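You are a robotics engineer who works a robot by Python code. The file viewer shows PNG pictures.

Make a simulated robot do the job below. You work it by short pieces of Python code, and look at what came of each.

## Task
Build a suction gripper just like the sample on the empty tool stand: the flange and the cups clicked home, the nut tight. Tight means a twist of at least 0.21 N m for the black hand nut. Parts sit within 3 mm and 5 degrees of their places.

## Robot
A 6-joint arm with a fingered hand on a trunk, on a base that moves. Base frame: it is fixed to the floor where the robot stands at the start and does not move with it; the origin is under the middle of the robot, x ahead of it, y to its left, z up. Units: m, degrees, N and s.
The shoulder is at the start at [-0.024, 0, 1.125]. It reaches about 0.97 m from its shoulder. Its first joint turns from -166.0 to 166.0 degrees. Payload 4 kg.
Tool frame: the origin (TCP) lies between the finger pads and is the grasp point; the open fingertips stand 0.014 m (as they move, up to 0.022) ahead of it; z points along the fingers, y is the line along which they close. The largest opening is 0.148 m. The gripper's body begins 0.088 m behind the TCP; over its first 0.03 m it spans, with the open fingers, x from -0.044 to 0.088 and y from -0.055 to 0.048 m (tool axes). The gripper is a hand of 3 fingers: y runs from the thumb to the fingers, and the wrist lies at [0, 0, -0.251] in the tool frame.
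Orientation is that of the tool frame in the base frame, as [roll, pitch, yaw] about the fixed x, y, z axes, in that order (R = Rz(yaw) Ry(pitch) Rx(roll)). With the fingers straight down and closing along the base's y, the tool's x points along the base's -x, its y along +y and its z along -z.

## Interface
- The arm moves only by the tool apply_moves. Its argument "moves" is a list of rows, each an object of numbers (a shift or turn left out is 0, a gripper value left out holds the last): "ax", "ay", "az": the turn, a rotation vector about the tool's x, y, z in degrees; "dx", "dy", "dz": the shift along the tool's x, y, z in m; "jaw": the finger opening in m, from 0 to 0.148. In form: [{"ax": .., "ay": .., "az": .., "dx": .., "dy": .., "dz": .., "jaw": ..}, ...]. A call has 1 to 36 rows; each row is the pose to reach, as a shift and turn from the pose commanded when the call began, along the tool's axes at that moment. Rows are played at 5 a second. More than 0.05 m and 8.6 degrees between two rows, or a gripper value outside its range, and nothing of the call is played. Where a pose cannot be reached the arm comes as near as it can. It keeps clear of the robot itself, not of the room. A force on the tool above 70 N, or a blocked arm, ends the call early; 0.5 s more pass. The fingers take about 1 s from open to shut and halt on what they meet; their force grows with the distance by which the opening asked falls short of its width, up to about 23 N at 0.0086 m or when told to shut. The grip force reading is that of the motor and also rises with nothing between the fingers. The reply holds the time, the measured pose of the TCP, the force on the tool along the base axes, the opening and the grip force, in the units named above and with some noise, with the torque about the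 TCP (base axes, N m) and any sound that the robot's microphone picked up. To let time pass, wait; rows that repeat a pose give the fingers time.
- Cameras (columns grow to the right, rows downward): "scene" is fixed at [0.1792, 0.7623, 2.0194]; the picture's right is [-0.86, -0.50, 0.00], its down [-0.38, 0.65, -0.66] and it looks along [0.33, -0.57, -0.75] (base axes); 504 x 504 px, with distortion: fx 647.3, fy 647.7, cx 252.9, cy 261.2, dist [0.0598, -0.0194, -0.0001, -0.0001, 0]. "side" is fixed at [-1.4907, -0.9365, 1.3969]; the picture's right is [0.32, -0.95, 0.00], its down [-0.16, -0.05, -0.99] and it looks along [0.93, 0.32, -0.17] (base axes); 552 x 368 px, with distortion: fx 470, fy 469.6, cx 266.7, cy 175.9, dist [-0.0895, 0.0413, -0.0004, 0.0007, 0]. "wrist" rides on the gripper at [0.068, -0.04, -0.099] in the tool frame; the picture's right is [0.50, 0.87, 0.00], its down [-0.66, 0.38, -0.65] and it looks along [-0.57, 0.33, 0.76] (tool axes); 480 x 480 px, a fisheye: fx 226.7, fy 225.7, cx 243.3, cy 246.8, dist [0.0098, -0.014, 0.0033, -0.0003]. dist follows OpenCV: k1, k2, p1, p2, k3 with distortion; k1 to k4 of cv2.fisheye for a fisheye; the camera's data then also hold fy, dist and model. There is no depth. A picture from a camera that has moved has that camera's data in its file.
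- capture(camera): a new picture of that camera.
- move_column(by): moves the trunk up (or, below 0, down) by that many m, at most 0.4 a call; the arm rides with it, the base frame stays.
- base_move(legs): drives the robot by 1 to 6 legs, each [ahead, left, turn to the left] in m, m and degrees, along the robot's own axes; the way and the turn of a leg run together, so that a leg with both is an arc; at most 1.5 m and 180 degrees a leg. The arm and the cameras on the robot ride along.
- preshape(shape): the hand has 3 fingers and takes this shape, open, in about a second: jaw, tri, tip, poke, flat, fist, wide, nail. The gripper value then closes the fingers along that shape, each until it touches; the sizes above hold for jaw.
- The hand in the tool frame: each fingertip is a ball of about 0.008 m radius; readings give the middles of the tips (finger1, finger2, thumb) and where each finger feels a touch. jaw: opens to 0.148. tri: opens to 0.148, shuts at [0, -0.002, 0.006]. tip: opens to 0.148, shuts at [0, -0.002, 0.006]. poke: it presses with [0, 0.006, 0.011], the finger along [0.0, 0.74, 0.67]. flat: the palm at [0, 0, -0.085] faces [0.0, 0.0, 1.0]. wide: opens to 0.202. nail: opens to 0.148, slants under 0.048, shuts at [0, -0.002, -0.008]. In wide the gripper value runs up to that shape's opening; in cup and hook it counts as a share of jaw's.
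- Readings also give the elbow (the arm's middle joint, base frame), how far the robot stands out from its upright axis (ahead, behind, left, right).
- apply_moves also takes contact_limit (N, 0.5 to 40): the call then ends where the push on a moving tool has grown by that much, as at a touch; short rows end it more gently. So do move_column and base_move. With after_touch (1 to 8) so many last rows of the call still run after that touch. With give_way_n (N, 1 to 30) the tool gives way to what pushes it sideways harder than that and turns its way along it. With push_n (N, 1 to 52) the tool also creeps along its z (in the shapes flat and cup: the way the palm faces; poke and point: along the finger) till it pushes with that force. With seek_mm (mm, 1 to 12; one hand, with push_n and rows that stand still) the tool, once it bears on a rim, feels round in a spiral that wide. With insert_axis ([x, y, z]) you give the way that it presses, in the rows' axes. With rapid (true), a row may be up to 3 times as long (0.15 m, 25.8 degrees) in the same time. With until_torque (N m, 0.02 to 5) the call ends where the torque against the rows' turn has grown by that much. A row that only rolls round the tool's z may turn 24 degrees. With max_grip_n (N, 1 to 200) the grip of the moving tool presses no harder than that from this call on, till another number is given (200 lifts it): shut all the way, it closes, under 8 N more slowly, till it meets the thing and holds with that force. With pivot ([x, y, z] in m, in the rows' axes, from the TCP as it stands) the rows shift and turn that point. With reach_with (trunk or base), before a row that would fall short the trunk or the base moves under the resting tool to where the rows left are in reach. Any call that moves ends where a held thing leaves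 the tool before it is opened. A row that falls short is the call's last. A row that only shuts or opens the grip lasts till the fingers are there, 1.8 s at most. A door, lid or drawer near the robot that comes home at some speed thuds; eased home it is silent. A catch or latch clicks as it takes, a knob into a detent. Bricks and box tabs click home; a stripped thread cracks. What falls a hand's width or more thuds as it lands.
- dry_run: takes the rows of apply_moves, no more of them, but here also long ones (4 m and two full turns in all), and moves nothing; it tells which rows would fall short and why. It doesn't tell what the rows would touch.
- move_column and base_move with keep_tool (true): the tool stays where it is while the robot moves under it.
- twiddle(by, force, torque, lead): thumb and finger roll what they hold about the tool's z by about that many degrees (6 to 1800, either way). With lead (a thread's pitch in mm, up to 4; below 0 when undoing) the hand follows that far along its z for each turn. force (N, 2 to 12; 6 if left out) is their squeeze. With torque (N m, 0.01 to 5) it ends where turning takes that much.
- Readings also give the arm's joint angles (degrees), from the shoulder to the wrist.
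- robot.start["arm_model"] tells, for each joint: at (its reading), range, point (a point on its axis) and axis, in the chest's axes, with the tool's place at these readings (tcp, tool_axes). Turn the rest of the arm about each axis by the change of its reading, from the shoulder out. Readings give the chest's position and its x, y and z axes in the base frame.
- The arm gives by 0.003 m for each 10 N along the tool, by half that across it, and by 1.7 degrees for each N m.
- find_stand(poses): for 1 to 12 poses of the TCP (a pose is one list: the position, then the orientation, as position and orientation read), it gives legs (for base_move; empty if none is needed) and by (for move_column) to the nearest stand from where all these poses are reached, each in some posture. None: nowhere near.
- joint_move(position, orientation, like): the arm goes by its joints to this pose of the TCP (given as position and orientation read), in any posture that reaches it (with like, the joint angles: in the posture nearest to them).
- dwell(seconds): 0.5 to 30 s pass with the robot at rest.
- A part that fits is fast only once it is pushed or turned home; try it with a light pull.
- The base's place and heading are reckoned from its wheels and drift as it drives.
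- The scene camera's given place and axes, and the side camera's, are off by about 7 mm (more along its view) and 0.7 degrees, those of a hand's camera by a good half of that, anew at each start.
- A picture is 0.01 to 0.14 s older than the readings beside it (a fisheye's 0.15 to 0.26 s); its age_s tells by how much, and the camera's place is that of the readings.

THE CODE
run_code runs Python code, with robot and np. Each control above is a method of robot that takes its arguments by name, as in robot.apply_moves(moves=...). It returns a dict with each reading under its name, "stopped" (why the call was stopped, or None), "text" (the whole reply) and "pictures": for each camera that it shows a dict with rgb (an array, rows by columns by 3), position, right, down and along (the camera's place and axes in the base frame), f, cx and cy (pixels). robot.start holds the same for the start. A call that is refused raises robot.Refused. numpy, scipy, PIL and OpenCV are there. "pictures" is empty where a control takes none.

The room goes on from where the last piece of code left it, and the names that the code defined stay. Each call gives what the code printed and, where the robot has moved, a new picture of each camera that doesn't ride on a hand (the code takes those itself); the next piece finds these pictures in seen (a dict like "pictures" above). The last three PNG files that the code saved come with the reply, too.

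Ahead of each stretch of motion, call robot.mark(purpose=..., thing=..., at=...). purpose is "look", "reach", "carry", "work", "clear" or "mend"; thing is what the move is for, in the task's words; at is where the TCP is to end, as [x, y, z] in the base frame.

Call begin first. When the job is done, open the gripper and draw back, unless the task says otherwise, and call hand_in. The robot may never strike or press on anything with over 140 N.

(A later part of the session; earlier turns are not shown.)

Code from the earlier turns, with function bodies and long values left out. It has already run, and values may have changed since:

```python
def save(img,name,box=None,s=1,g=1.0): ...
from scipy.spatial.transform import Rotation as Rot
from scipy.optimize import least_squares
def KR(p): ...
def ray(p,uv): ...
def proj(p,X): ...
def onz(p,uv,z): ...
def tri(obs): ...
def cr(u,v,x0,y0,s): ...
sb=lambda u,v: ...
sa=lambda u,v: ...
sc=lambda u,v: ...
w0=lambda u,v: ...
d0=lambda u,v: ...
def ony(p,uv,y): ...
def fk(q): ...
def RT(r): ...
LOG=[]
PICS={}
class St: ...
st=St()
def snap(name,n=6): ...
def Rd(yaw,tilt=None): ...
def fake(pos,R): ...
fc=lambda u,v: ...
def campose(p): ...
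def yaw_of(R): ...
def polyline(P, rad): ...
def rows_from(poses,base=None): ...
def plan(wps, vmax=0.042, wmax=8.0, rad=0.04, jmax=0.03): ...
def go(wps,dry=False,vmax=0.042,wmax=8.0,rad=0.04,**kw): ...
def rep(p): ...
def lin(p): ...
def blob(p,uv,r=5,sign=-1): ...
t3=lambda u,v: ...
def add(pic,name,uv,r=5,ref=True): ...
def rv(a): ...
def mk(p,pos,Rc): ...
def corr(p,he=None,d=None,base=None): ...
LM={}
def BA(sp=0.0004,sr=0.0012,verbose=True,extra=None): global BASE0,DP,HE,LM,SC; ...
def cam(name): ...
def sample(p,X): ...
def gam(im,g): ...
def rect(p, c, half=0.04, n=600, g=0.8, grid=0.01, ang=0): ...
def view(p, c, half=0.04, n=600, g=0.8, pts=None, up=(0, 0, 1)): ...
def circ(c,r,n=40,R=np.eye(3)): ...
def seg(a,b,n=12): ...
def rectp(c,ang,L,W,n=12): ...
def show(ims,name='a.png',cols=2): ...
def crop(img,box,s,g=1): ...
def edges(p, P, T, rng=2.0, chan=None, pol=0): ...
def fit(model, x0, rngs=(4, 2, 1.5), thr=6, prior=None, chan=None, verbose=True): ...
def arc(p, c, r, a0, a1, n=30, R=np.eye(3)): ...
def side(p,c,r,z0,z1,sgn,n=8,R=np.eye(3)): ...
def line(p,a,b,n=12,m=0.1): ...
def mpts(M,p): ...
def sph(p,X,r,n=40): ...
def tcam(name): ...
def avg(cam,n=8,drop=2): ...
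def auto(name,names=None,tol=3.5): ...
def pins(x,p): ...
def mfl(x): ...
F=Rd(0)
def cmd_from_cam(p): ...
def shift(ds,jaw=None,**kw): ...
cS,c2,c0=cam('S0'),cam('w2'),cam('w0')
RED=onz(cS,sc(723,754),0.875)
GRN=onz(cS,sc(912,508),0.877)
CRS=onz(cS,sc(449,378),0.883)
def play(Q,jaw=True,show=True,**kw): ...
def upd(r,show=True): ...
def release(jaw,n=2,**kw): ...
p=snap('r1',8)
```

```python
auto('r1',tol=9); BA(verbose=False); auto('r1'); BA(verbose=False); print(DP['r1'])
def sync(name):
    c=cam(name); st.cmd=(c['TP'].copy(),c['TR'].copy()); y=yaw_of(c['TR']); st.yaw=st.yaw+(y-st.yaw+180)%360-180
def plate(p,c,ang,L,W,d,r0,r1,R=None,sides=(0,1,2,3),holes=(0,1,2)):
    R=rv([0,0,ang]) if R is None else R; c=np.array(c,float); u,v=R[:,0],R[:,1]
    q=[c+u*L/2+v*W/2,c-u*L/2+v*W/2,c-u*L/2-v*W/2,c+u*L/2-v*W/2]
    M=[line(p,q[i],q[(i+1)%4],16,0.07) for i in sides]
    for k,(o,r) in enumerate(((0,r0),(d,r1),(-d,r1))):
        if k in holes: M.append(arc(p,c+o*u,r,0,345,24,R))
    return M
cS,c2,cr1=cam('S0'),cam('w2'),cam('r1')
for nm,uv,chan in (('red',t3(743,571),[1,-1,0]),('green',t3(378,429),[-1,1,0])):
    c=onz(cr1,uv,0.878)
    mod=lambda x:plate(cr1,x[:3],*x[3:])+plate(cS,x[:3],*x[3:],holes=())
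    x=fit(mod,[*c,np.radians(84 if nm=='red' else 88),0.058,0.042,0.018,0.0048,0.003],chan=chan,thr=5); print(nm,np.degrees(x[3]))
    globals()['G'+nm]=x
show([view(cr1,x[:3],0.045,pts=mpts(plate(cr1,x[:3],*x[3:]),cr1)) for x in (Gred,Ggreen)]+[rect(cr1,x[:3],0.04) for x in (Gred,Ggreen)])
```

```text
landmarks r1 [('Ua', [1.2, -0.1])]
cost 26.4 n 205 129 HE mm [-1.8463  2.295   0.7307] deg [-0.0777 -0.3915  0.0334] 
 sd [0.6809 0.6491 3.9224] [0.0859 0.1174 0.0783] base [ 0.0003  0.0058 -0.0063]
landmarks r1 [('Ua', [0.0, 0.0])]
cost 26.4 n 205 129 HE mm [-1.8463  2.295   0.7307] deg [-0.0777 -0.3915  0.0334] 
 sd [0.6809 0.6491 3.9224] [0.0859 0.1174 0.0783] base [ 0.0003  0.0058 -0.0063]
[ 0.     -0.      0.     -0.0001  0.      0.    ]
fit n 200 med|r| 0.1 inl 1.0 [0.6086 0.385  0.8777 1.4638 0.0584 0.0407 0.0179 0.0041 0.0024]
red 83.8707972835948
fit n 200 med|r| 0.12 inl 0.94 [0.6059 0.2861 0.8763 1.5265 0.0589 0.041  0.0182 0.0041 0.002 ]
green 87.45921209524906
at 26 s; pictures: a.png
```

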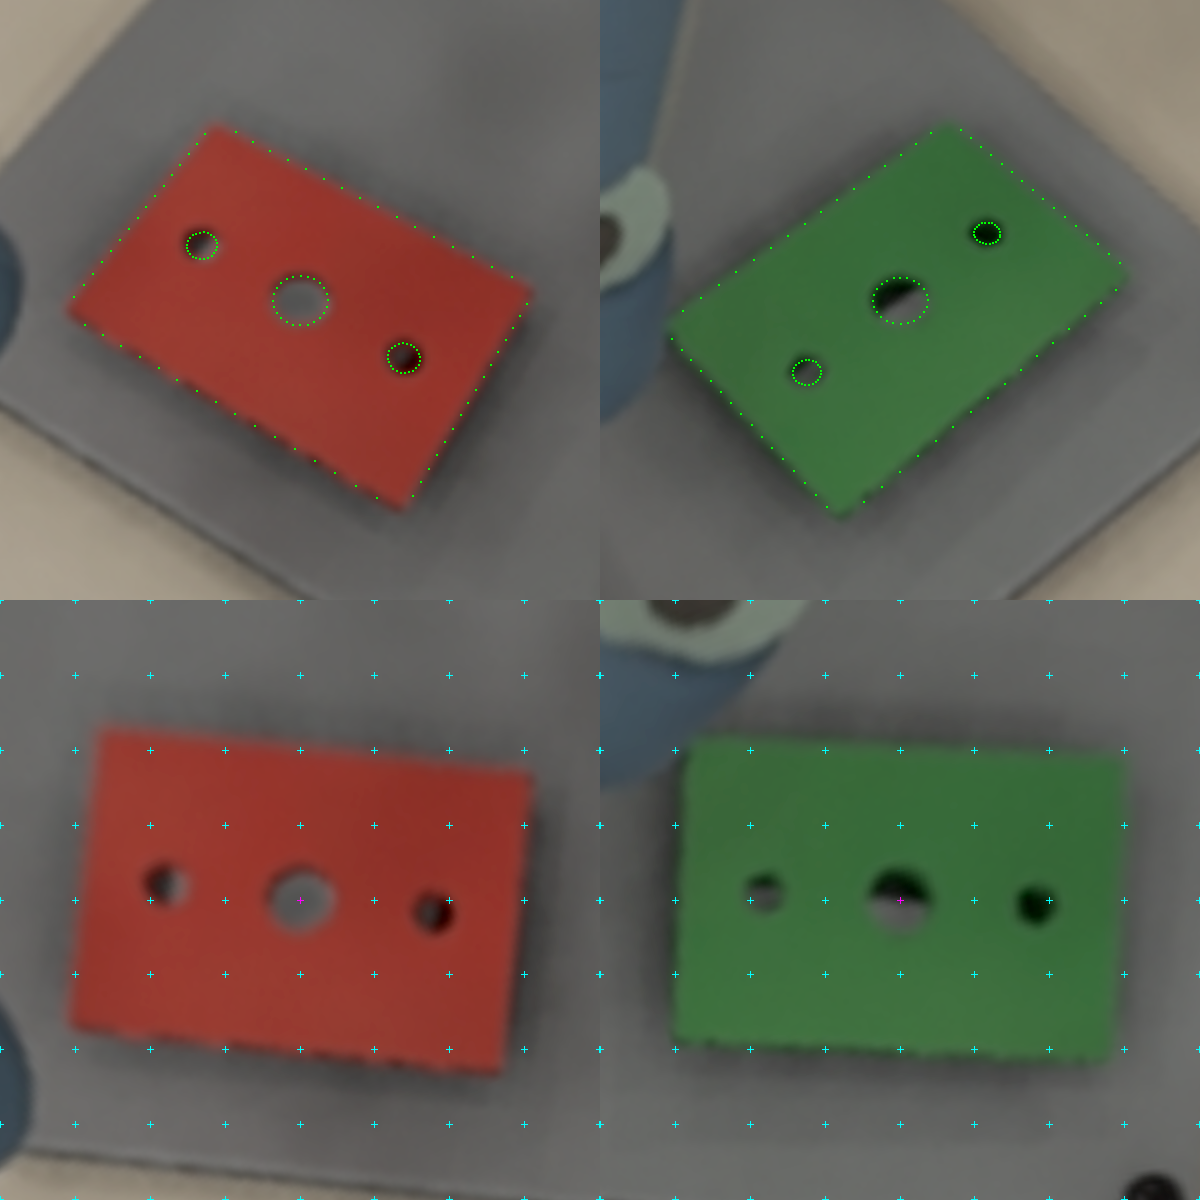

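```python
sync('r1')
def uv2(a): return np.array([np.cos(np.radians(a)),np.sin(np.radians(a)),0])
a=np.degrees(Gred[3]); g=Gred[:3]-0.0045*uv2(a); yw=a+90
robot.mark(purpose='reach',thing='red gasket',at=[g[0],g[1],0.883])
go([([g[0],g[1],0.892],yw,0.066)],vmax=0.02)
Q=np.array([[g[0],g[1],z,yw,0.066] for z in np.arange(0.889,0.874,-0.002)])
r=play(Q,contact_limit=2.5); print(r['fingertips'],st.cmd[0])
p=snap('r2',8); rep(p); save(p['rgb'],'a.png',s=2,g=0.8)
```

```text
clock 27.6 | positi [0.6085, 0.3796, 0.8937] | orient [179.7, 0.0, 173.4] | force [-0.8, 0.5, -0.6] | moment [0.0, -0.01, -0.01] | grippe 0.0644 | finger 0.0
clock 29.4 | positi [0.6078, 0.3792, 0.8834] | orient [179.7, 0.0, 173.4] | force [0.3, 0.7, 0.7] | moment [0.06, 0.0, 0.03] | grippe 0.0665 | finger 0.0
    {'touch': [None, [-0.0382, 0.0168, 0.0161], None]}
   STOP: stopped in row 7: the force on the tool changed by as much as was asked; the commanded pose now lies on the row's line, as far along as the tool got
[[0.0346, 0.0201, 0.0062], [-0.0355, 0.0201, 0.0061], [-0.0001, -0.0414, 0.0053]] [0.6082 0.3806 0.8834]
cam-TCP [0.6074 0.3809 0.8832] [179.52   0.11 173.55]  read-cam mm [ 0.4 -1.7  0.2]  cmd-cam mm [ 0.7 -0.3  0.2] q [-54.0, 39.5, 0.0, 94.7, -9.2, 41.3, -23.0]
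at 29 s; pictures: scene, side, a.png
```

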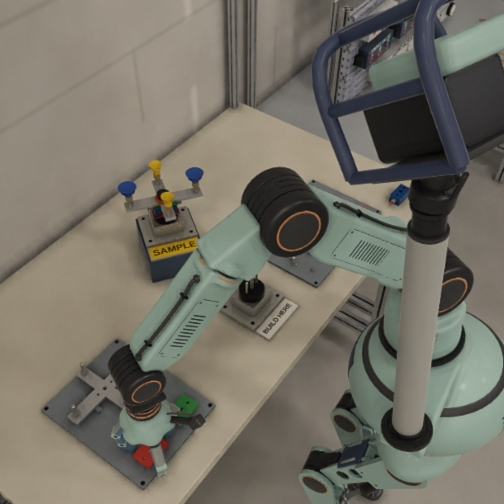

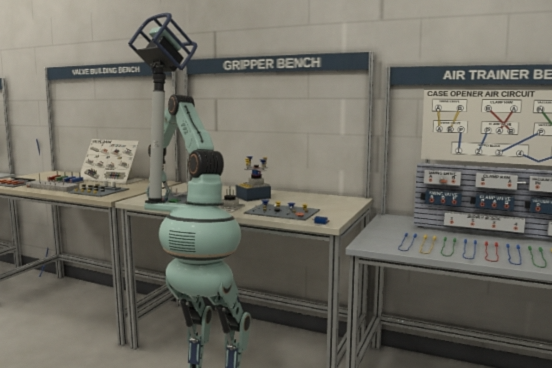

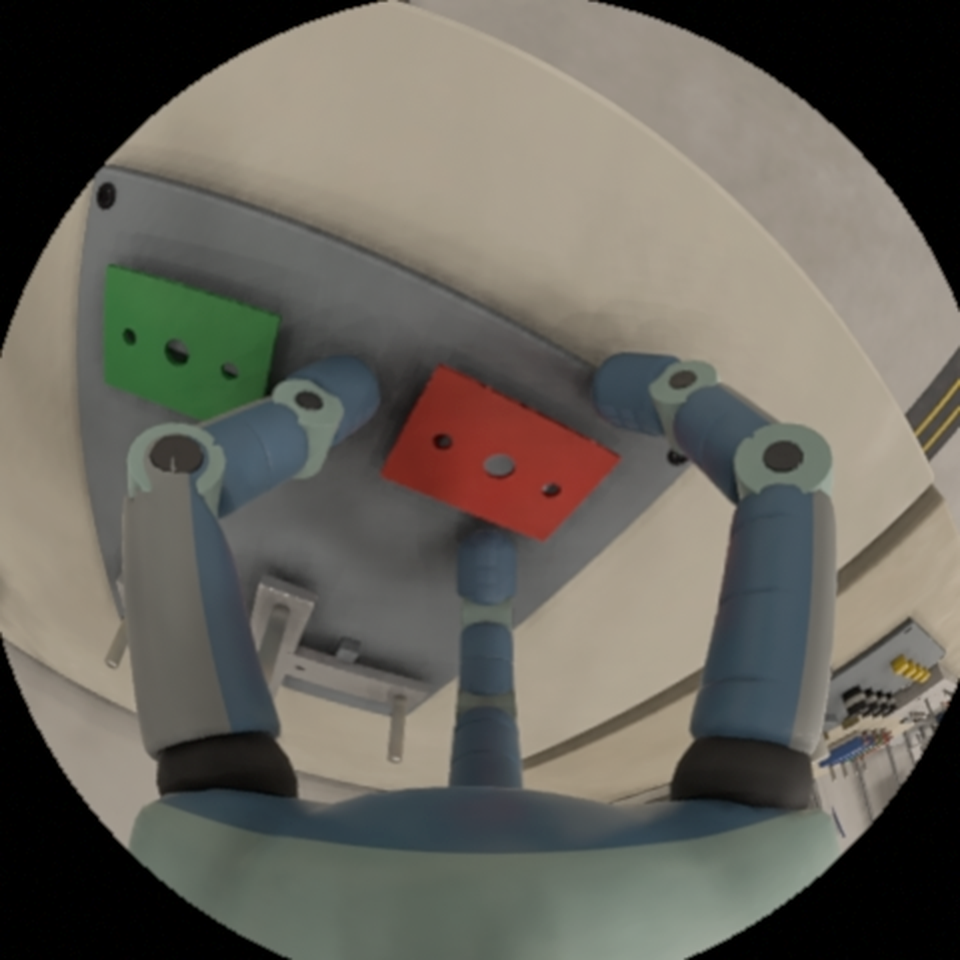

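```python
p0=st.cmd[0]; 
Q=np.array([[p0[0],p0[1],p0[2]+0.001,st.yaw,j] for j in (0.060,0.052,0.038,0.038)])
r=play(Q,max_grip_n=10); print(r['fingertips'])
p=snap('r3',6); rep(p); ct=tcam('r3')
def inhand(name,x0,dims,chan,holes=(0,1,2),sides=(0,1,2,3),free_tilt=True,rngs=(6,4,2,1.5),thr=5):
    ct=tcam(name)
    mod=lambda x:plate(ct,x[:3],0,*dims,R=rv([x[4],x[5],0])@rv([0,0,x[3]]),sides=sides,holes=holes)
    x=fit(mod,[*x0,0,0][:6],chan=chan,thr=thr,rngs=rngs,prior=lambda y:y[4:6]/(0.03 if free_tilt else 1e-4))
    print('in hand mm',x[:3]*1e3,'ang',np.degrees(x[3]).round(2),'tilt',np.degrees(x[4:]).round(2))
    return x,view(ct,x[:3],0.045,pts=mpts(mod(x),ct))
GD=(0.0584,0.0407,0.0179,0.0041,0.0024)
x,im=inhand('r3',[0,-0.0045,-0.007,np.pi/2],GD,[1,-1,0]); show([im,rect(ct,x[:3],0.045)])
```

```text
clock 31.1 | positi [0.608, 0.3799, 0.8894] | orient [179.6, 0.1, 173.4] | force [-0.5, -1.2, 9.2] | moment [0.0, 0.01, 0.0] | grippe 0.0467 | finger 5.0
    {'mean force': [-0.07, -0.8, 3.82], 'touch': [[0.0195, 0.0119, 0.0103], [-0.0194, 0.0121, 0.01], [-0.0003, -0.0246, 0.0095]]}
[[0.0237, 0.0119, 0.0042], [-0.0221, 0.0117, 0.0044], [-0.0001, -0.0286, 0.0032]]
cam-TCP [0.607  0.3792 0.887 ] [179.49   0.18 173.39]  read-cam mm [1.  0.7 2.4]  cmd-cam mm [ 1.2  1.4 -2.6] q [-54.0, 39.1, 0.0, 94.7, -9.1, 41.6, -23.2]
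fit n 115 med|r| 0.1 inl 0.97 [ 0.0008 -0.0035 -0.0077  1.5783  0.017  -0.0001]
in hand mm [ 0.8086 -3.4714 -7.7347] ang 90.43 tilt [ 0.97 -0.  ]
at 31 s; pictures: scene, side, a.png
```

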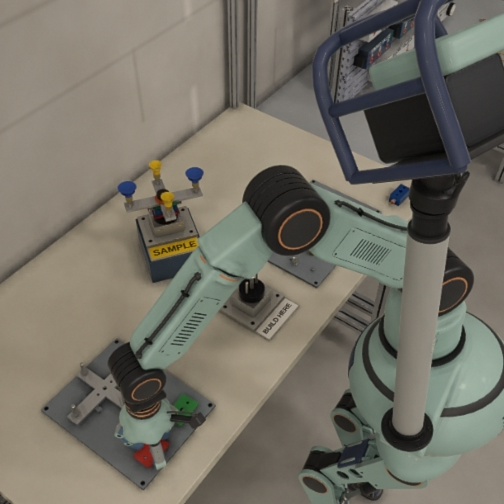

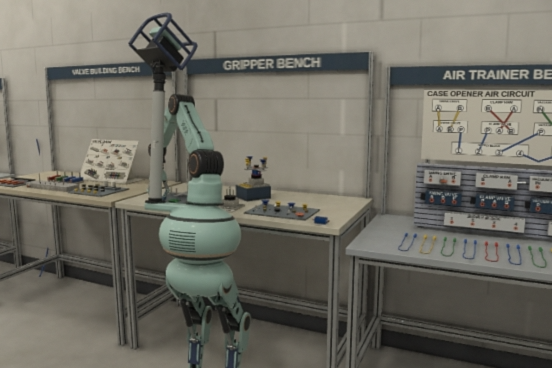

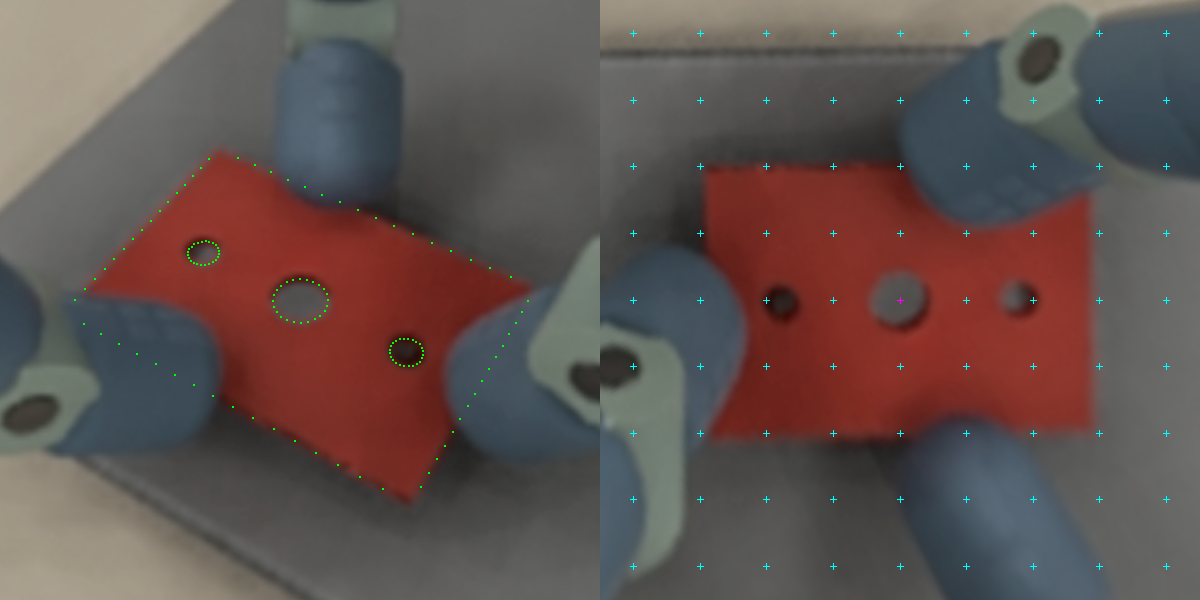

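```python
robot.mark(purpose='carry',thing='red gasket',at=[0.626,-0.02,0.935])
p0=st.cmd[0]
Q=np.array([[p0[0],p0[1],p0[2]+d,st.yaw,0.038] for d in (0.003,0.006,0.009,0.011)])
r=play(Q); print(r['fingertips'])
p=snap('r4',6); rep(p)
x,im=inhand('r4',x,GD,[1,-1,0]); show([im,rect(tcam('r4'),x[:3],0.045)])
```

```text
clock 32.4 | positi [0.6083, 0.3784, 0.8934] | orient [179.7, 0.0, 173.4] | force [0.0, -1.5, 2.2] | moment [-0.03, 0.03, 0.01] | grippe 0.037 | finger 0.1
    {'touch': [[0.0205, 0.0147, 0.0133], [-0.0193, 0.015, 0.0112], None]}
   STOP: stopped in row 4: the held thing left the tool; the commanded pose is now the measured one
   (commanded pose taken from the reading)
[[0.0228, 0.0131, 0.007], [-0.0234, 0.0156, 0.0058], [-0.0001, -0.0273, 0.0053]]
cam-TCP [0.6093 0.3794 0.8933] [179.71   0.17 173.44]  read-cam mm [-1.  -1.   0.1]  cmd-cam mm [-1.  -1.   0.1] q [-54.0, 38.5, 0.0, 94.6, -9.0, 42.4, -23.3]
fit n 119 med|r| 0.11 inl 0.93 [ 0.0012 -0.0047 -0.0117  1.5692 -0.0948 -0.001 ]
in hand mm [  1.2078  -4.75   -11.7359] ang 89.91 tilt [-5.43 -0.06]
at 33 s; pictures: scene, side, a.png
```

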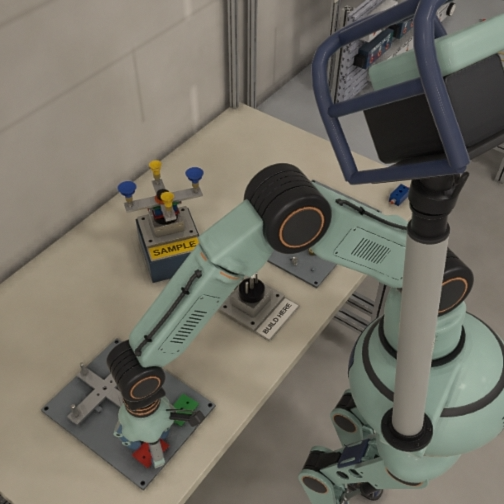

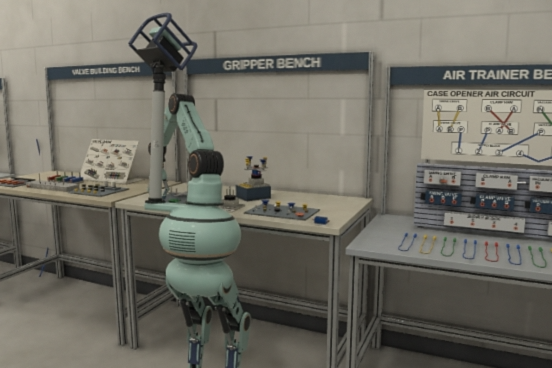

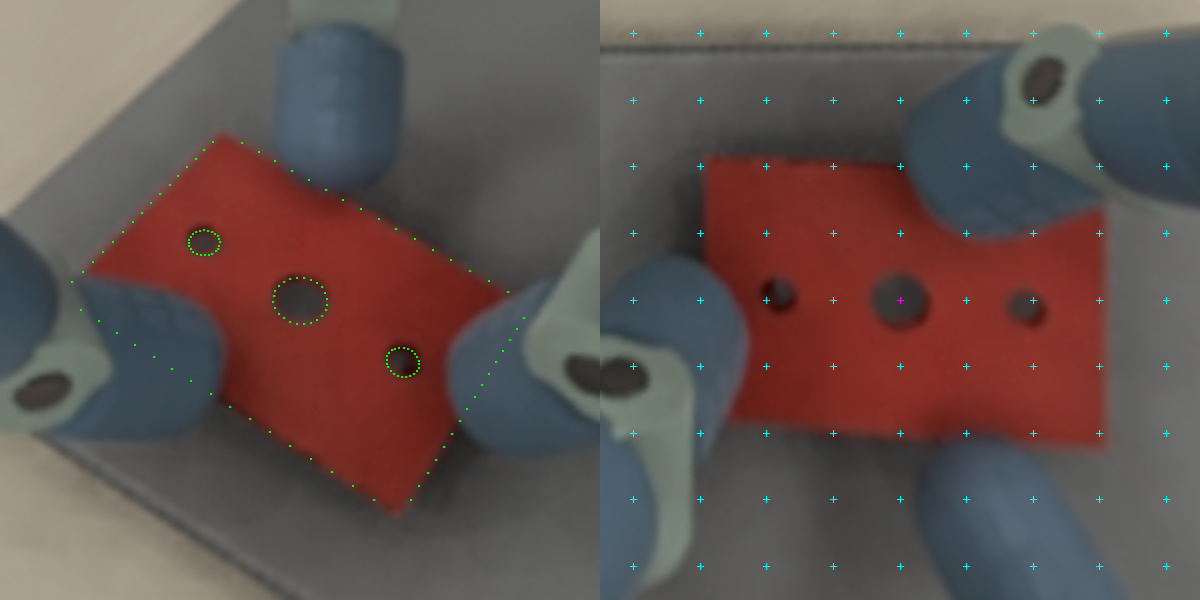

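```python
robot.mark(purpose='mend',thing='red gasket',at=[g[0],g[1],0.883])
st.cmd=(np.array([0.6084,0.3800,0.8935]),Rot.from_matrix([PICS['r4']['tR'],campose(PICS['r4'])[1]]).mean().as_matrix())
yw=173.8
Q=np.array([[0.6084,0.3803,z,yw,j] for z,j in ((0.8935,0.05),(0.893,0.064),(0.890,0.064),(0.8865,0.064),(0.884,0.064),(0.8825,0.064))])
r=play(Q,max_grip_n=4); print(r['fingertips'])
p=snap('r5',6); rep(p)
x,im=inhand('r5',[0,-0.0045,-0.005,np.pi/2],GD,[1,-1,0]); show([im,rect(tcam('r5'),x[:3],0.045)])
```

```text
clock 34.7 | positi [0.6074, 0.3802, 0.8825] | orient [179.4, 0.2, 173.9] | force [0.2, 0.0, 1.3] | moment [-0.01, -0.01, 0.02] | grippe 0.0636 | finger 0.0
    {'touch': [[0.035, 0.0195, 0.0151], [-0.0376, 0.0163, 0.0148], [0.0024, -0.0425, 0.0154]]}
[[0.0347, 0.02, 0.006], [-0.0347, 0.0196, 0.0054], [-0.0004, -0.0405, 0.0051]]
cam-TCP [0.6084 0.3806 0.883 ] [179.55   0.21 173.89]  read-cam mm [-1.  -0.4 -0.5]  cmd-cam mm [-0.  -0.3 -0.5] q [-54.0, 39.5, 0.0, 94.6, -9.3, 41.2, -23.5]
fit n 13 med|r| 0.1 inl 0.77 [-0.0056 -0.0067 -0.0113  1.4614  0.0031  0.0022]
in hand mm [ -5.6313  -6.6526 -11.3163] ang 83.73 tilt [0.18 0.13]
at 35 s; pictures: scene, side, a.png
```

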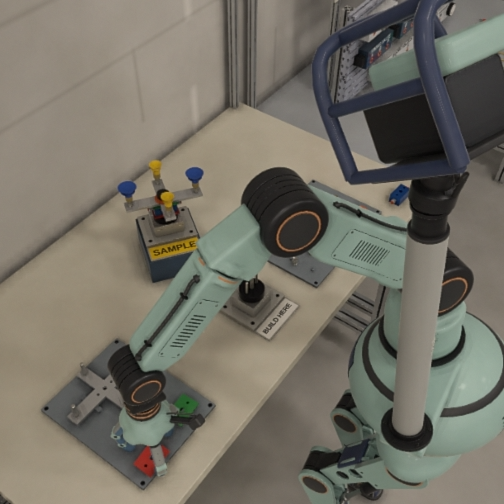

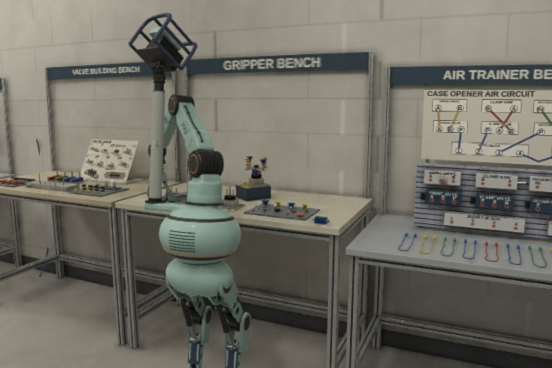

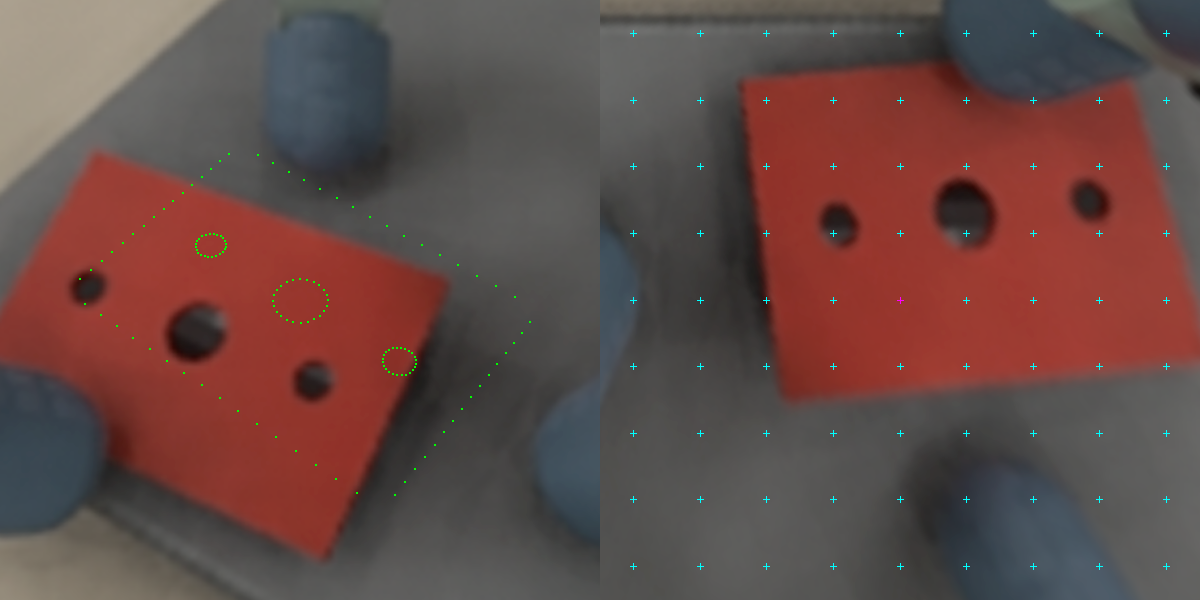

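```python
ct=tcam('r5'); view(ct,x[:3],0.045)
cs=[view.back(*uv) for uv in ((196,332),(88,287),(313,381),(97,150),(449,283),(326,561))]
obj=np.array([[0,0,0],[-.018,0,0],[.018,0,0],[-.029,-.02,0],[.029,-.02,0],[.029,.02,0]])
def pnp(ct,obj,uvs,x0):
    f=lambda y:(proj(ct,y[:3]+obj@(rv([y[4],y[5],0])@rv([0,0,y[3]])).T)-np.array(uvs)).ravel()
    s=least_squares(f,x0,x_scale=1e-3); print('pnp',s.x[:3]*1e3,np.degrees(s.x[3:]),np.abs(s.fun).max()); return s.x
for sg in (1,-1): y=pnp(ct,obj*[1,sg,1],cs,[0.008,-0.015,-0.008,np.pi/2,0,0])
save(PICS['r5']['rgb'],'b.png',(150,140,400,340),5,0.6)
```

```text
pnp [ 10.9011 -13.0538  -4.8094] [  90.3666    7.2835 -163.2677] 0.4724041935289165
pnp [ 10.9011 -13.0538  -4.8095] [94.742  -0.7385 16.5535] 0.47240500801655116
at 35 s; pictures: b.png
```

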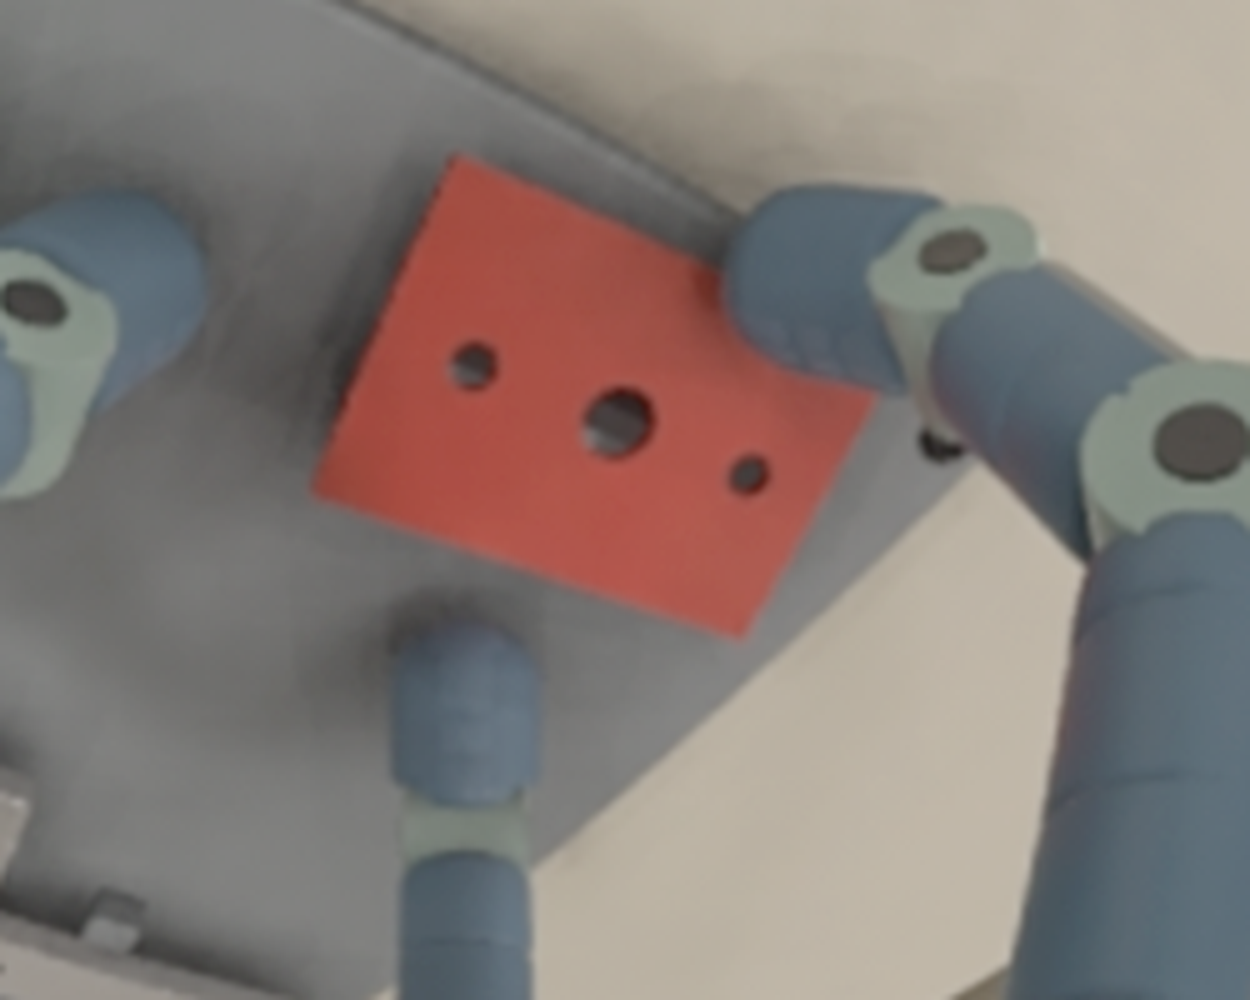

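```python
p0=st.cmd[0].copy()
robot.mark(purpose='mend',thing='red gasket',at=[p0[0],p0[1]+0.005,0.897])
Q=np.array([[p0[0],p0[1],0.886,yw,0.064],[p0[0],p0[1],0.890,yw,0.064],[p0[0],p0[1],0.894,yw,0.066],[p0[0],p0[1]+0.002,0.897,yw,0.076],[p0[0],p0[1]+0.005,0.897,yw,0.084]])
r=play(Q); print(r['fingertips'])
p=snap('r6',6); rep(p); save(p['rgb'],'b.png',(150,120,400,320),5,0.6)
```

```text
clock 36.2 | positi [0.6083, 0.3851, 0.8963] | orient [179.8, 0.1, 174.0] | force [-0.4, -0.5, -0.4] | moment [0.0, 0.01, 0.0] | grippe 0.0837 | finger 0.0
[[0.0424, 0.0249, 0.0059], [-0.0436, 0.0252, 0.006], [-0.0005, -0.0496, 0.0063]]
cam-TCP [0.6079 0.3846 0.8965] [179.57   0.06 173.95]  read-cam mm [ 0.4  0.5 -0.2]  cmd-cam mm [0.5 0.7 0.5] q [-54.4, 38.8, 0.0, 93.5, -8.9, 43.3, -23.5]
at 36 s; pictures: scene, side, b.png
```

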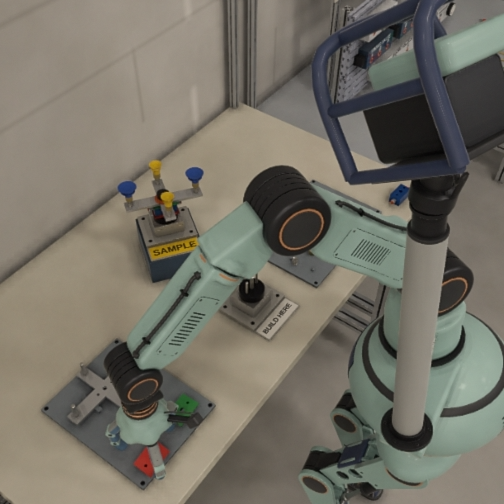

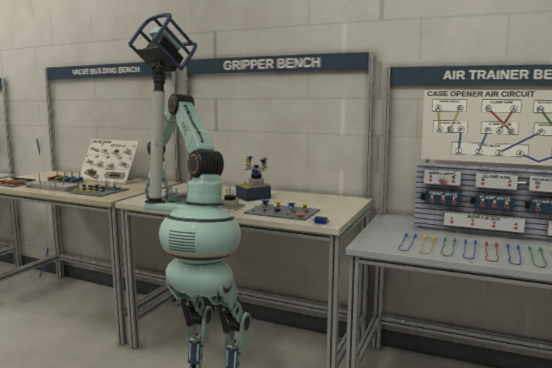

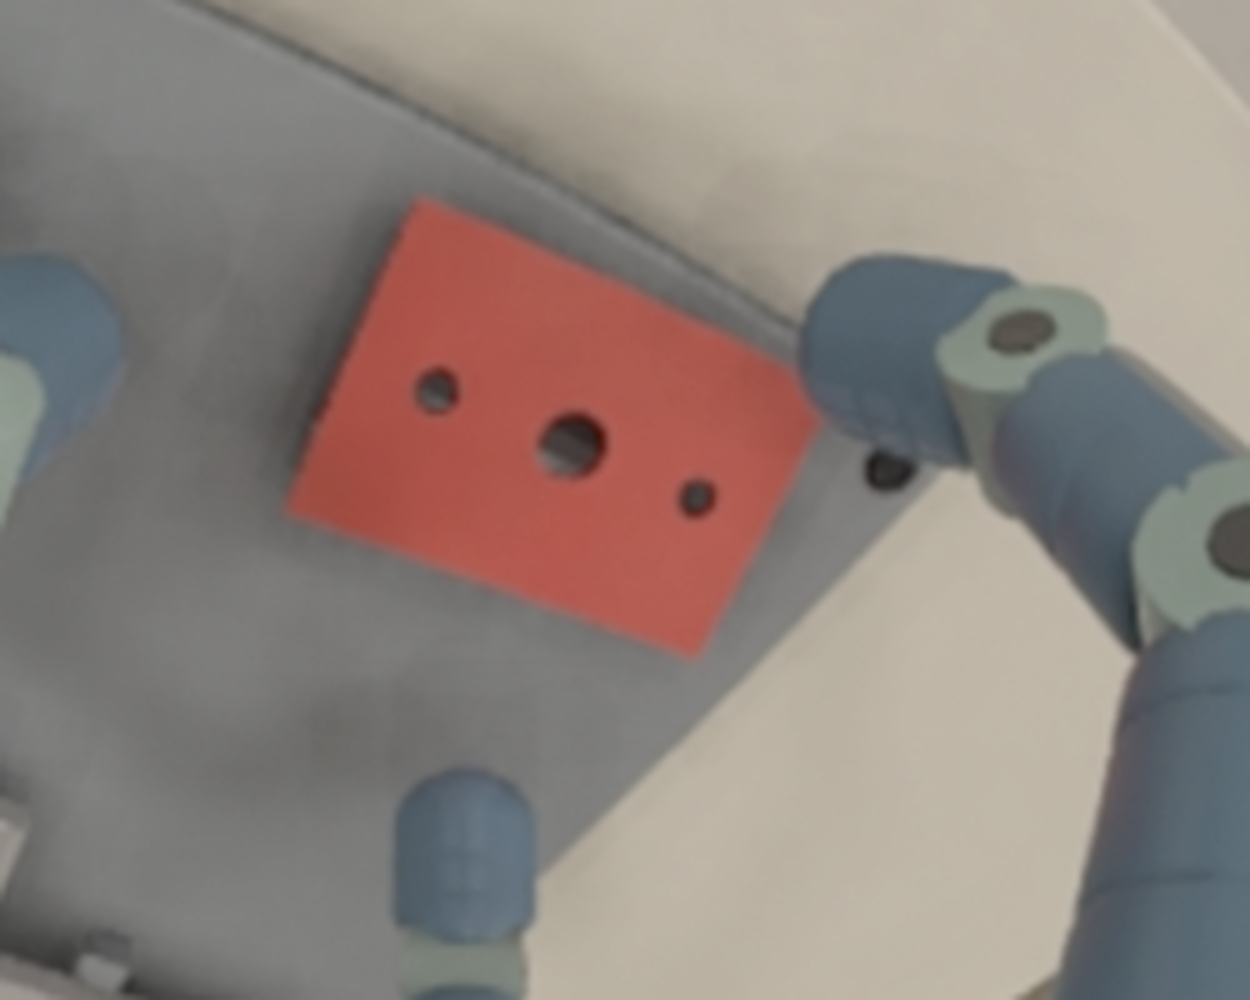

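```python
for n in ('r2','r5','r6'): auto(n,tol=7)
add('r6','Ub',cr(889,469,150,120,5),6)
BA(verbose=False); print({k:LM[k] for k in LM if k[0]=='U'})
cs=[cr(*uv,150,120,5) for uv in ((573,445),(696,497),(436,390),(694,659),(287,511),(420,197))]
y=pnp(tcam('r6'),obj*[1,-1,1],cs,[0.008,-0.01,-0.018,np.pi/2,0,0.3])
x,im=inhand('r6',y,GD,[1,-1,0]) if False else (y,None)
c6=cam('r6'); Rw=c6['TR']@F@rv([y[4],y[5],0])@rv([0,0,y[3]]); cw=c6['TP']+c6['TR']@F@y[:3]
print('centre',cw,'normal',Rw[:,2],'long',Rw[:,0]); 
for a in (-1,1):
    for b in (-1,1): print(cw+Rw@[a*.029,b*.02,0])
ims=[rect(cam('r1'),Gred[:3]-[0,0,0.002],0.035,g=0.5),rect(cam('r2'),Gred[:3]-[0,0,0.002],0.035,g=0.5),rect(cam('r5'),Gred[:3]-[0,0,0.002],0.035,g=0.5),rect(cam('r6'),Gred[:3]-[0,0,0.002],0.035,g=0.5)]
show(ims)
```

```text
landmarks r2 []
landmarks r5 []
landmarks r6 [('Ub', [-0.5, -0.4])]
cost 26.7 n 213 135 HE mm [-1.804   2.197   0.7858] deg [-0.0777 -0.3962  0.0429] 
 sd [0.6728 0.6205 3.9222] [0.0845 0.1168 0.077 ] base [ 0.0003  0.006  -0.0064]
{'Ua': array([0.5668, 0.2471, 0.8685]), 'Ub': array([0.5882, 0.4393, 0.8684]), 'Uc': array([0.8412, 0.4118, 0.8684]), 'Ud': array([0.8205, 0.2178, 0.8684])}
pnp [ 10.0395  -8.6651 -19.0638] [94.2765  0.4141 19.6075] 0.2693937152517094
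centre [0.5988 0.3945 0.8774] normal [-0.3347  0.0355  0.9417] long [-0.0365 -0.999   0.0247]
[0.581 0.424 0.87 ]
[0.6187 0.4229 0.8834]
[0.5789 0.366  0.8715]
[0.6166 0.365  0.8849]
at 36 s; pictures: a.png
```

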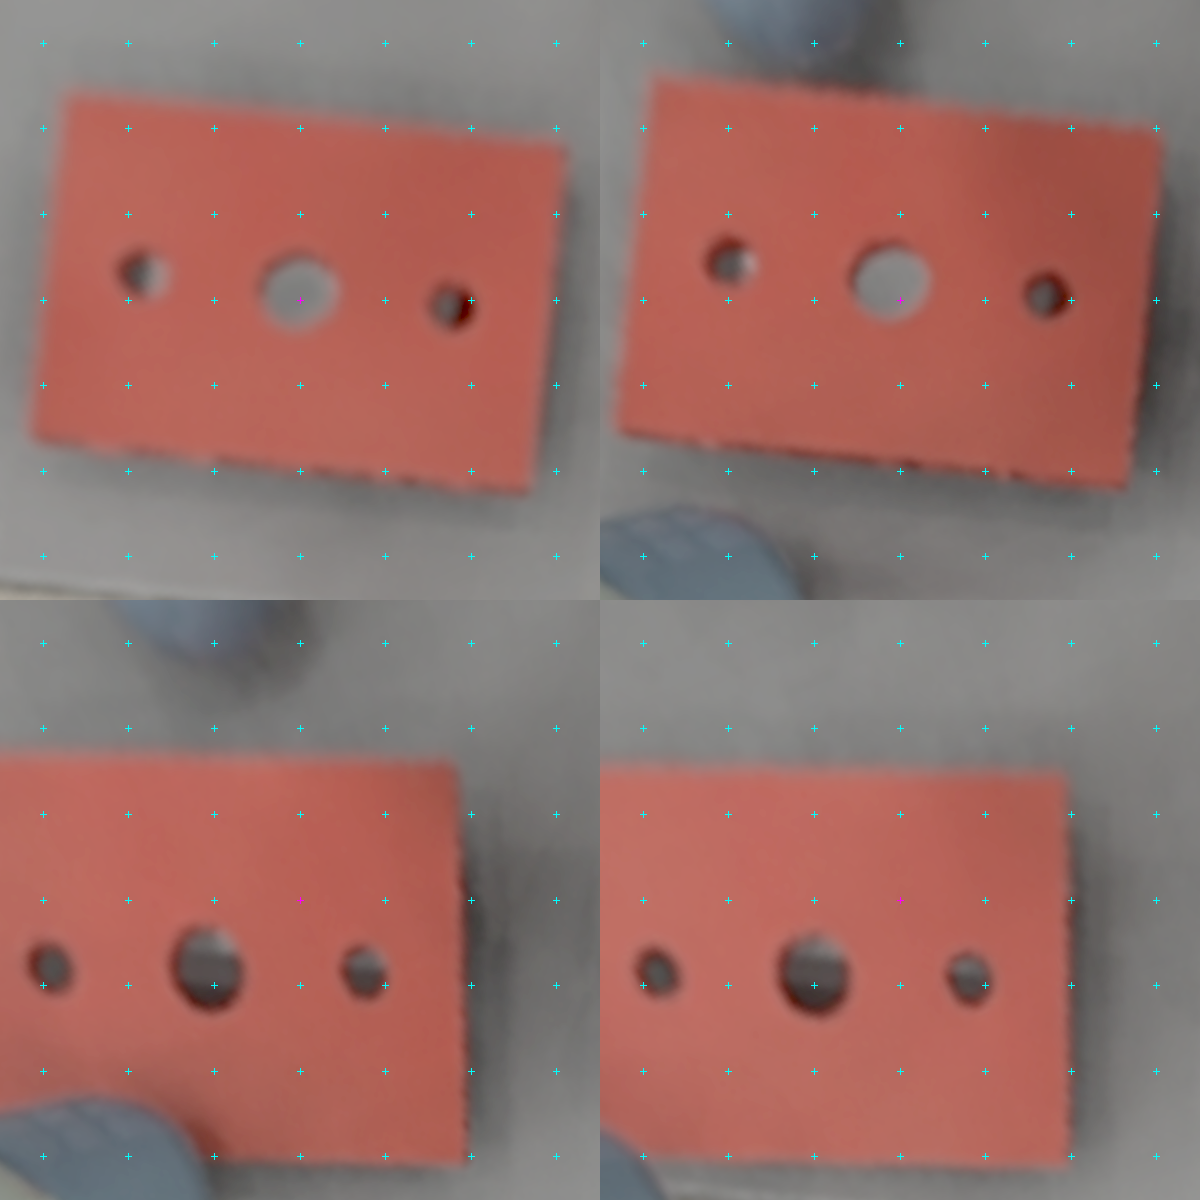

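```python
robot.mark(purpose='mend',thing='red gasket',at=[0.607,0.390,0.8835])
c=cam('r6'); off=st.cmd[0]-c['TP']; print(off)
def O(x,y,z,j): return [x+off[0],y+off[1],z,yw,j]
Q=np.array([O(0.603,0.379,0.900,0.072),O(0.598,0.3737,0.900,0.062),O(0.5975,0.3735,0.896,0.060),O(0.5975,0.3735,0.889,0.060),O(0.5975,0.3735,0.8845,0.060),O(0.599,0.3735,0.8832,0.060)]
 +[O(x,0.3735,0.8832,0.060) for x in np.linspace(0.601,0.6132,6)]+[O(0.6132,0.3735,0.8832,0.060),O(0.610,0.3737,0.8834,0.062),O(0.606,0.375,0.8836,0.066),O(0.605,0.380,0.8838,0.070),O(0.606,0.386,0.8838,0.072)])
r=play(Q); print(r['fingertips'])
p=snap('r7',6); rep(p); save(p['rgb'],'b.png',(150,120,400,320),5,0.6)
```

```text
[0.0006 0.0006 0.0005]
clock 40.0 | positi [0.6064, 0.3857, 0.8836] | orient [179.9, 0.1, 174.0] | force [-0.3, -0.1, -0.2] | moment [0.04, 0.0, -0.03] | grippe 0.0718 | finger 0.3
[[0.0376, 0.0218, 0.0053], [-0.0378, 0.0218, 0.0063], [-0.0001, -0.0441, 0.0054]]
cam-TCP [0.605  0.3863 0.8825] [179.86   0.04 173.86]  read-cam mm [ 1.4 -0.6  1.1]  cmd-cam mm [1.6 0.3 1.3] q [-54.5, 40.1, 0.0, 93.6, -9.2, 42.1, -23.0]
at 40 s; pictures: scene, side, b.png
```

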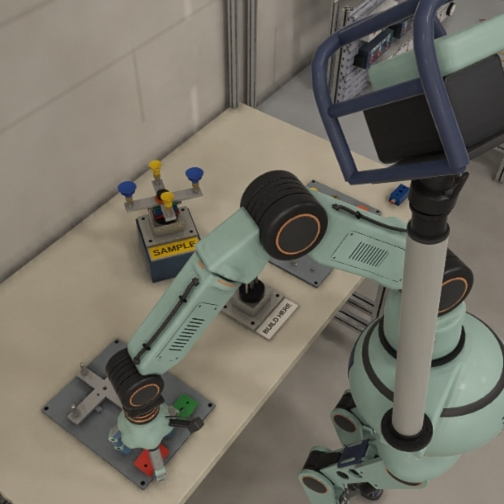

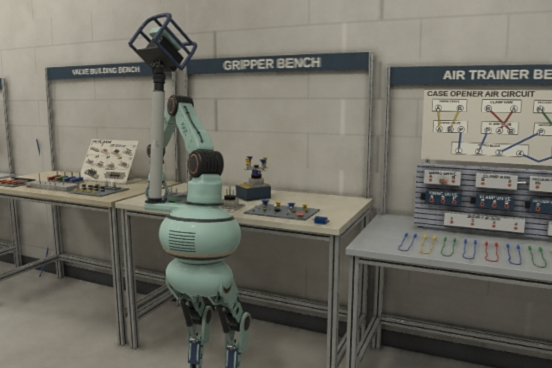

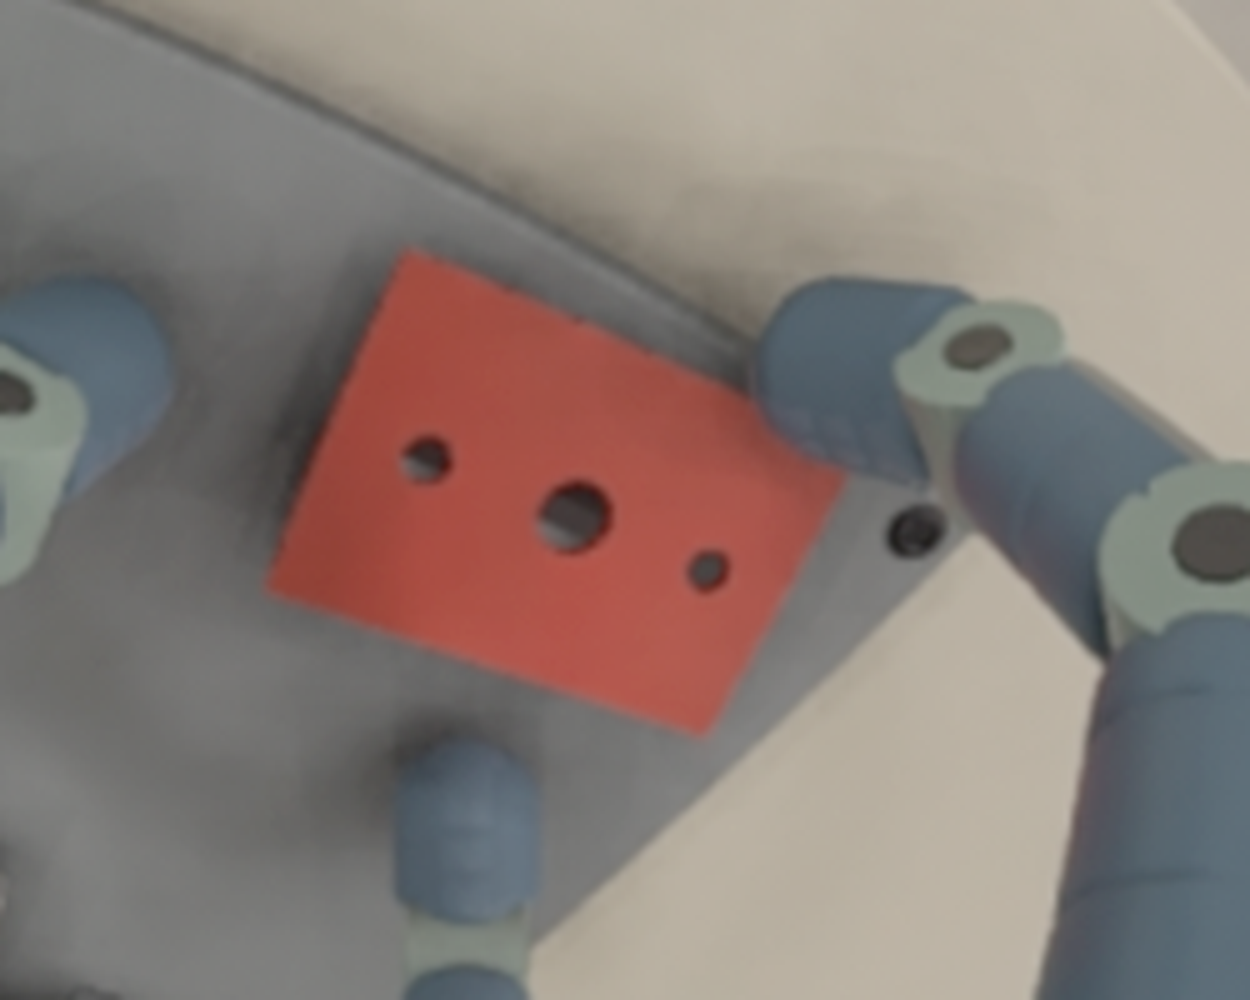

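```python
add('r7','Ub',cr(915,531,150,120,5),7); BA(verbose=False)
def plate_world(name,uvs,x0):
    y=pnp(tcam(name),obj*[1,-1,1],uvs,x0); c=cam(name); Rw=c['TR']@F@rv([y[4],y[5],0])@rv([0,0,y[3]]); cw=c['TP']+c['TR']@F@y[:3]
    print('TP',c['TP'],'centre',cw,'normal',Rw[:,2],'long',Rw[:,0]); 
    for a in (-1,1):
        for b in (-1,1): print(cw+Rw@[a*.029,b*.02,0])
    return y
y=plate_world('r7',[cr(*uv,150,120,5) for uv in ((575,517),(708,570),(427,460),(705,738),(267,586),(410,245))],[0.008,-0.01,-0.008,np.pi/2,0,0.3])
print(st.r['text'])
```

```text
cost 34.1 n 221 141 HE mm [-1.9498  2.3279  0.8289] deg [-0.0848 -0.3725  0.0288] 
 sd [0.6746 0.616  3.9256] [0.084  0.1172 0.0773] base [ 0.0003  0.0057 -0.0061]
pnp [ 8.9753 -8.7021 -5.1866] [94.2134 -0.238  18.9949] 0.37997383003303753
TP [0.6062 0.3858 0.8825] centre [0.5982 0.3955 0.8774] normal [-0.325   0.0287  0.9453] long [-0.0371 -0.9992  0.0175]
[0.5804 0.425  0.8703]
[0.6182 0.4239 0.8834]
[0.5783 0.3671 0.8714]
[0.6161 0.3659 0.8844]
clock: 40.0
position: [0.6064, 0.3857, 0.8836]
orientation: [179.9, 0.1, 174.0]
force: [-0.3, -0.1, -0.2]
moment: [0.04, 0.0, -0.03]
gripper_width: 0.0718
finger_force: 0.3
shape: jaw
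fingertips: [[0.0376, 0.0218, 0.0053], [-0.0378, 0.0218, 0.0063], [-0.0001, -0.0441, 0.0054]]
joint angles: [-54.5, 40.1, 0.0, 93.6, -9.2, 42.1, -23.0]
elbow: [0.4725, 0.1595, 1.3647]
joints allow a turn about the tool's z of: [190.0, -150.0]
trunk travel left (down, up): [-0.275, 0.042]
robot x, y, heading: [0.3043, -0.0586, -0.2]
stands out: [0.371, 0.278, 0.504, 0.26]
chest position: [0.2529, -0.0595, 1.129]
chest axes: [[0.9912, -0.0045, -0.1322], [0.0046, 1.0, -0.0001], [0.1322, -0.0005, 0.9912]]
at 40 s; pictures: none, as the robot has not moved
```

```python
robot.mark(purpose='mend',thing='red gasket',at=[0.613,0.3745,0.8832])
off=np.array([0.0005,0.0007,0])
Q=np.array([O(0.604,0.381,0.8836,0.070),O(0.601,0.376,0.8834,0.064),O(0.601,0.3745,0.8832,0.060)]+[O(x,0.3745,0.8832,0.060) for x in np.linspace(0.603,0.612,5)])
r=play(Q); print(r['fingertips'])
p=snap('r8',6); rep(p); save(p['rgb'],'b.png',(150,120,400,320),5,0.6)
```

```text
clock 41.9 | positi [0.6109, 0.3752, 0.8821] | orient [179.9, 0.1, 174.0] | force [0.1, 0.2, 0.2] | moment [0.0, 0.0, -0.02] | grippe 0.0605 | finger 0.0
    {'touch': [None, [-0.0339, 0.0151, 0.0137], None]}
[[0.033, 0.0188, 0.0056], [-0.0319, 0.0187, 0.0062], [0.0006, -0.0378, 0.0059]]
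cam-TCP [0.6118 0.3749 0.8825] [179.82   0.01 173.88]  read-cam mm [-0.9  0.3 -0.4]  cmd-cam mm [0.7 0.3 0.7] q [-53.3, 39.4, 0.0, 94.9, -9.1, 41.3, -24.2]
at 42 s; pictures: scene, side, b.png
```

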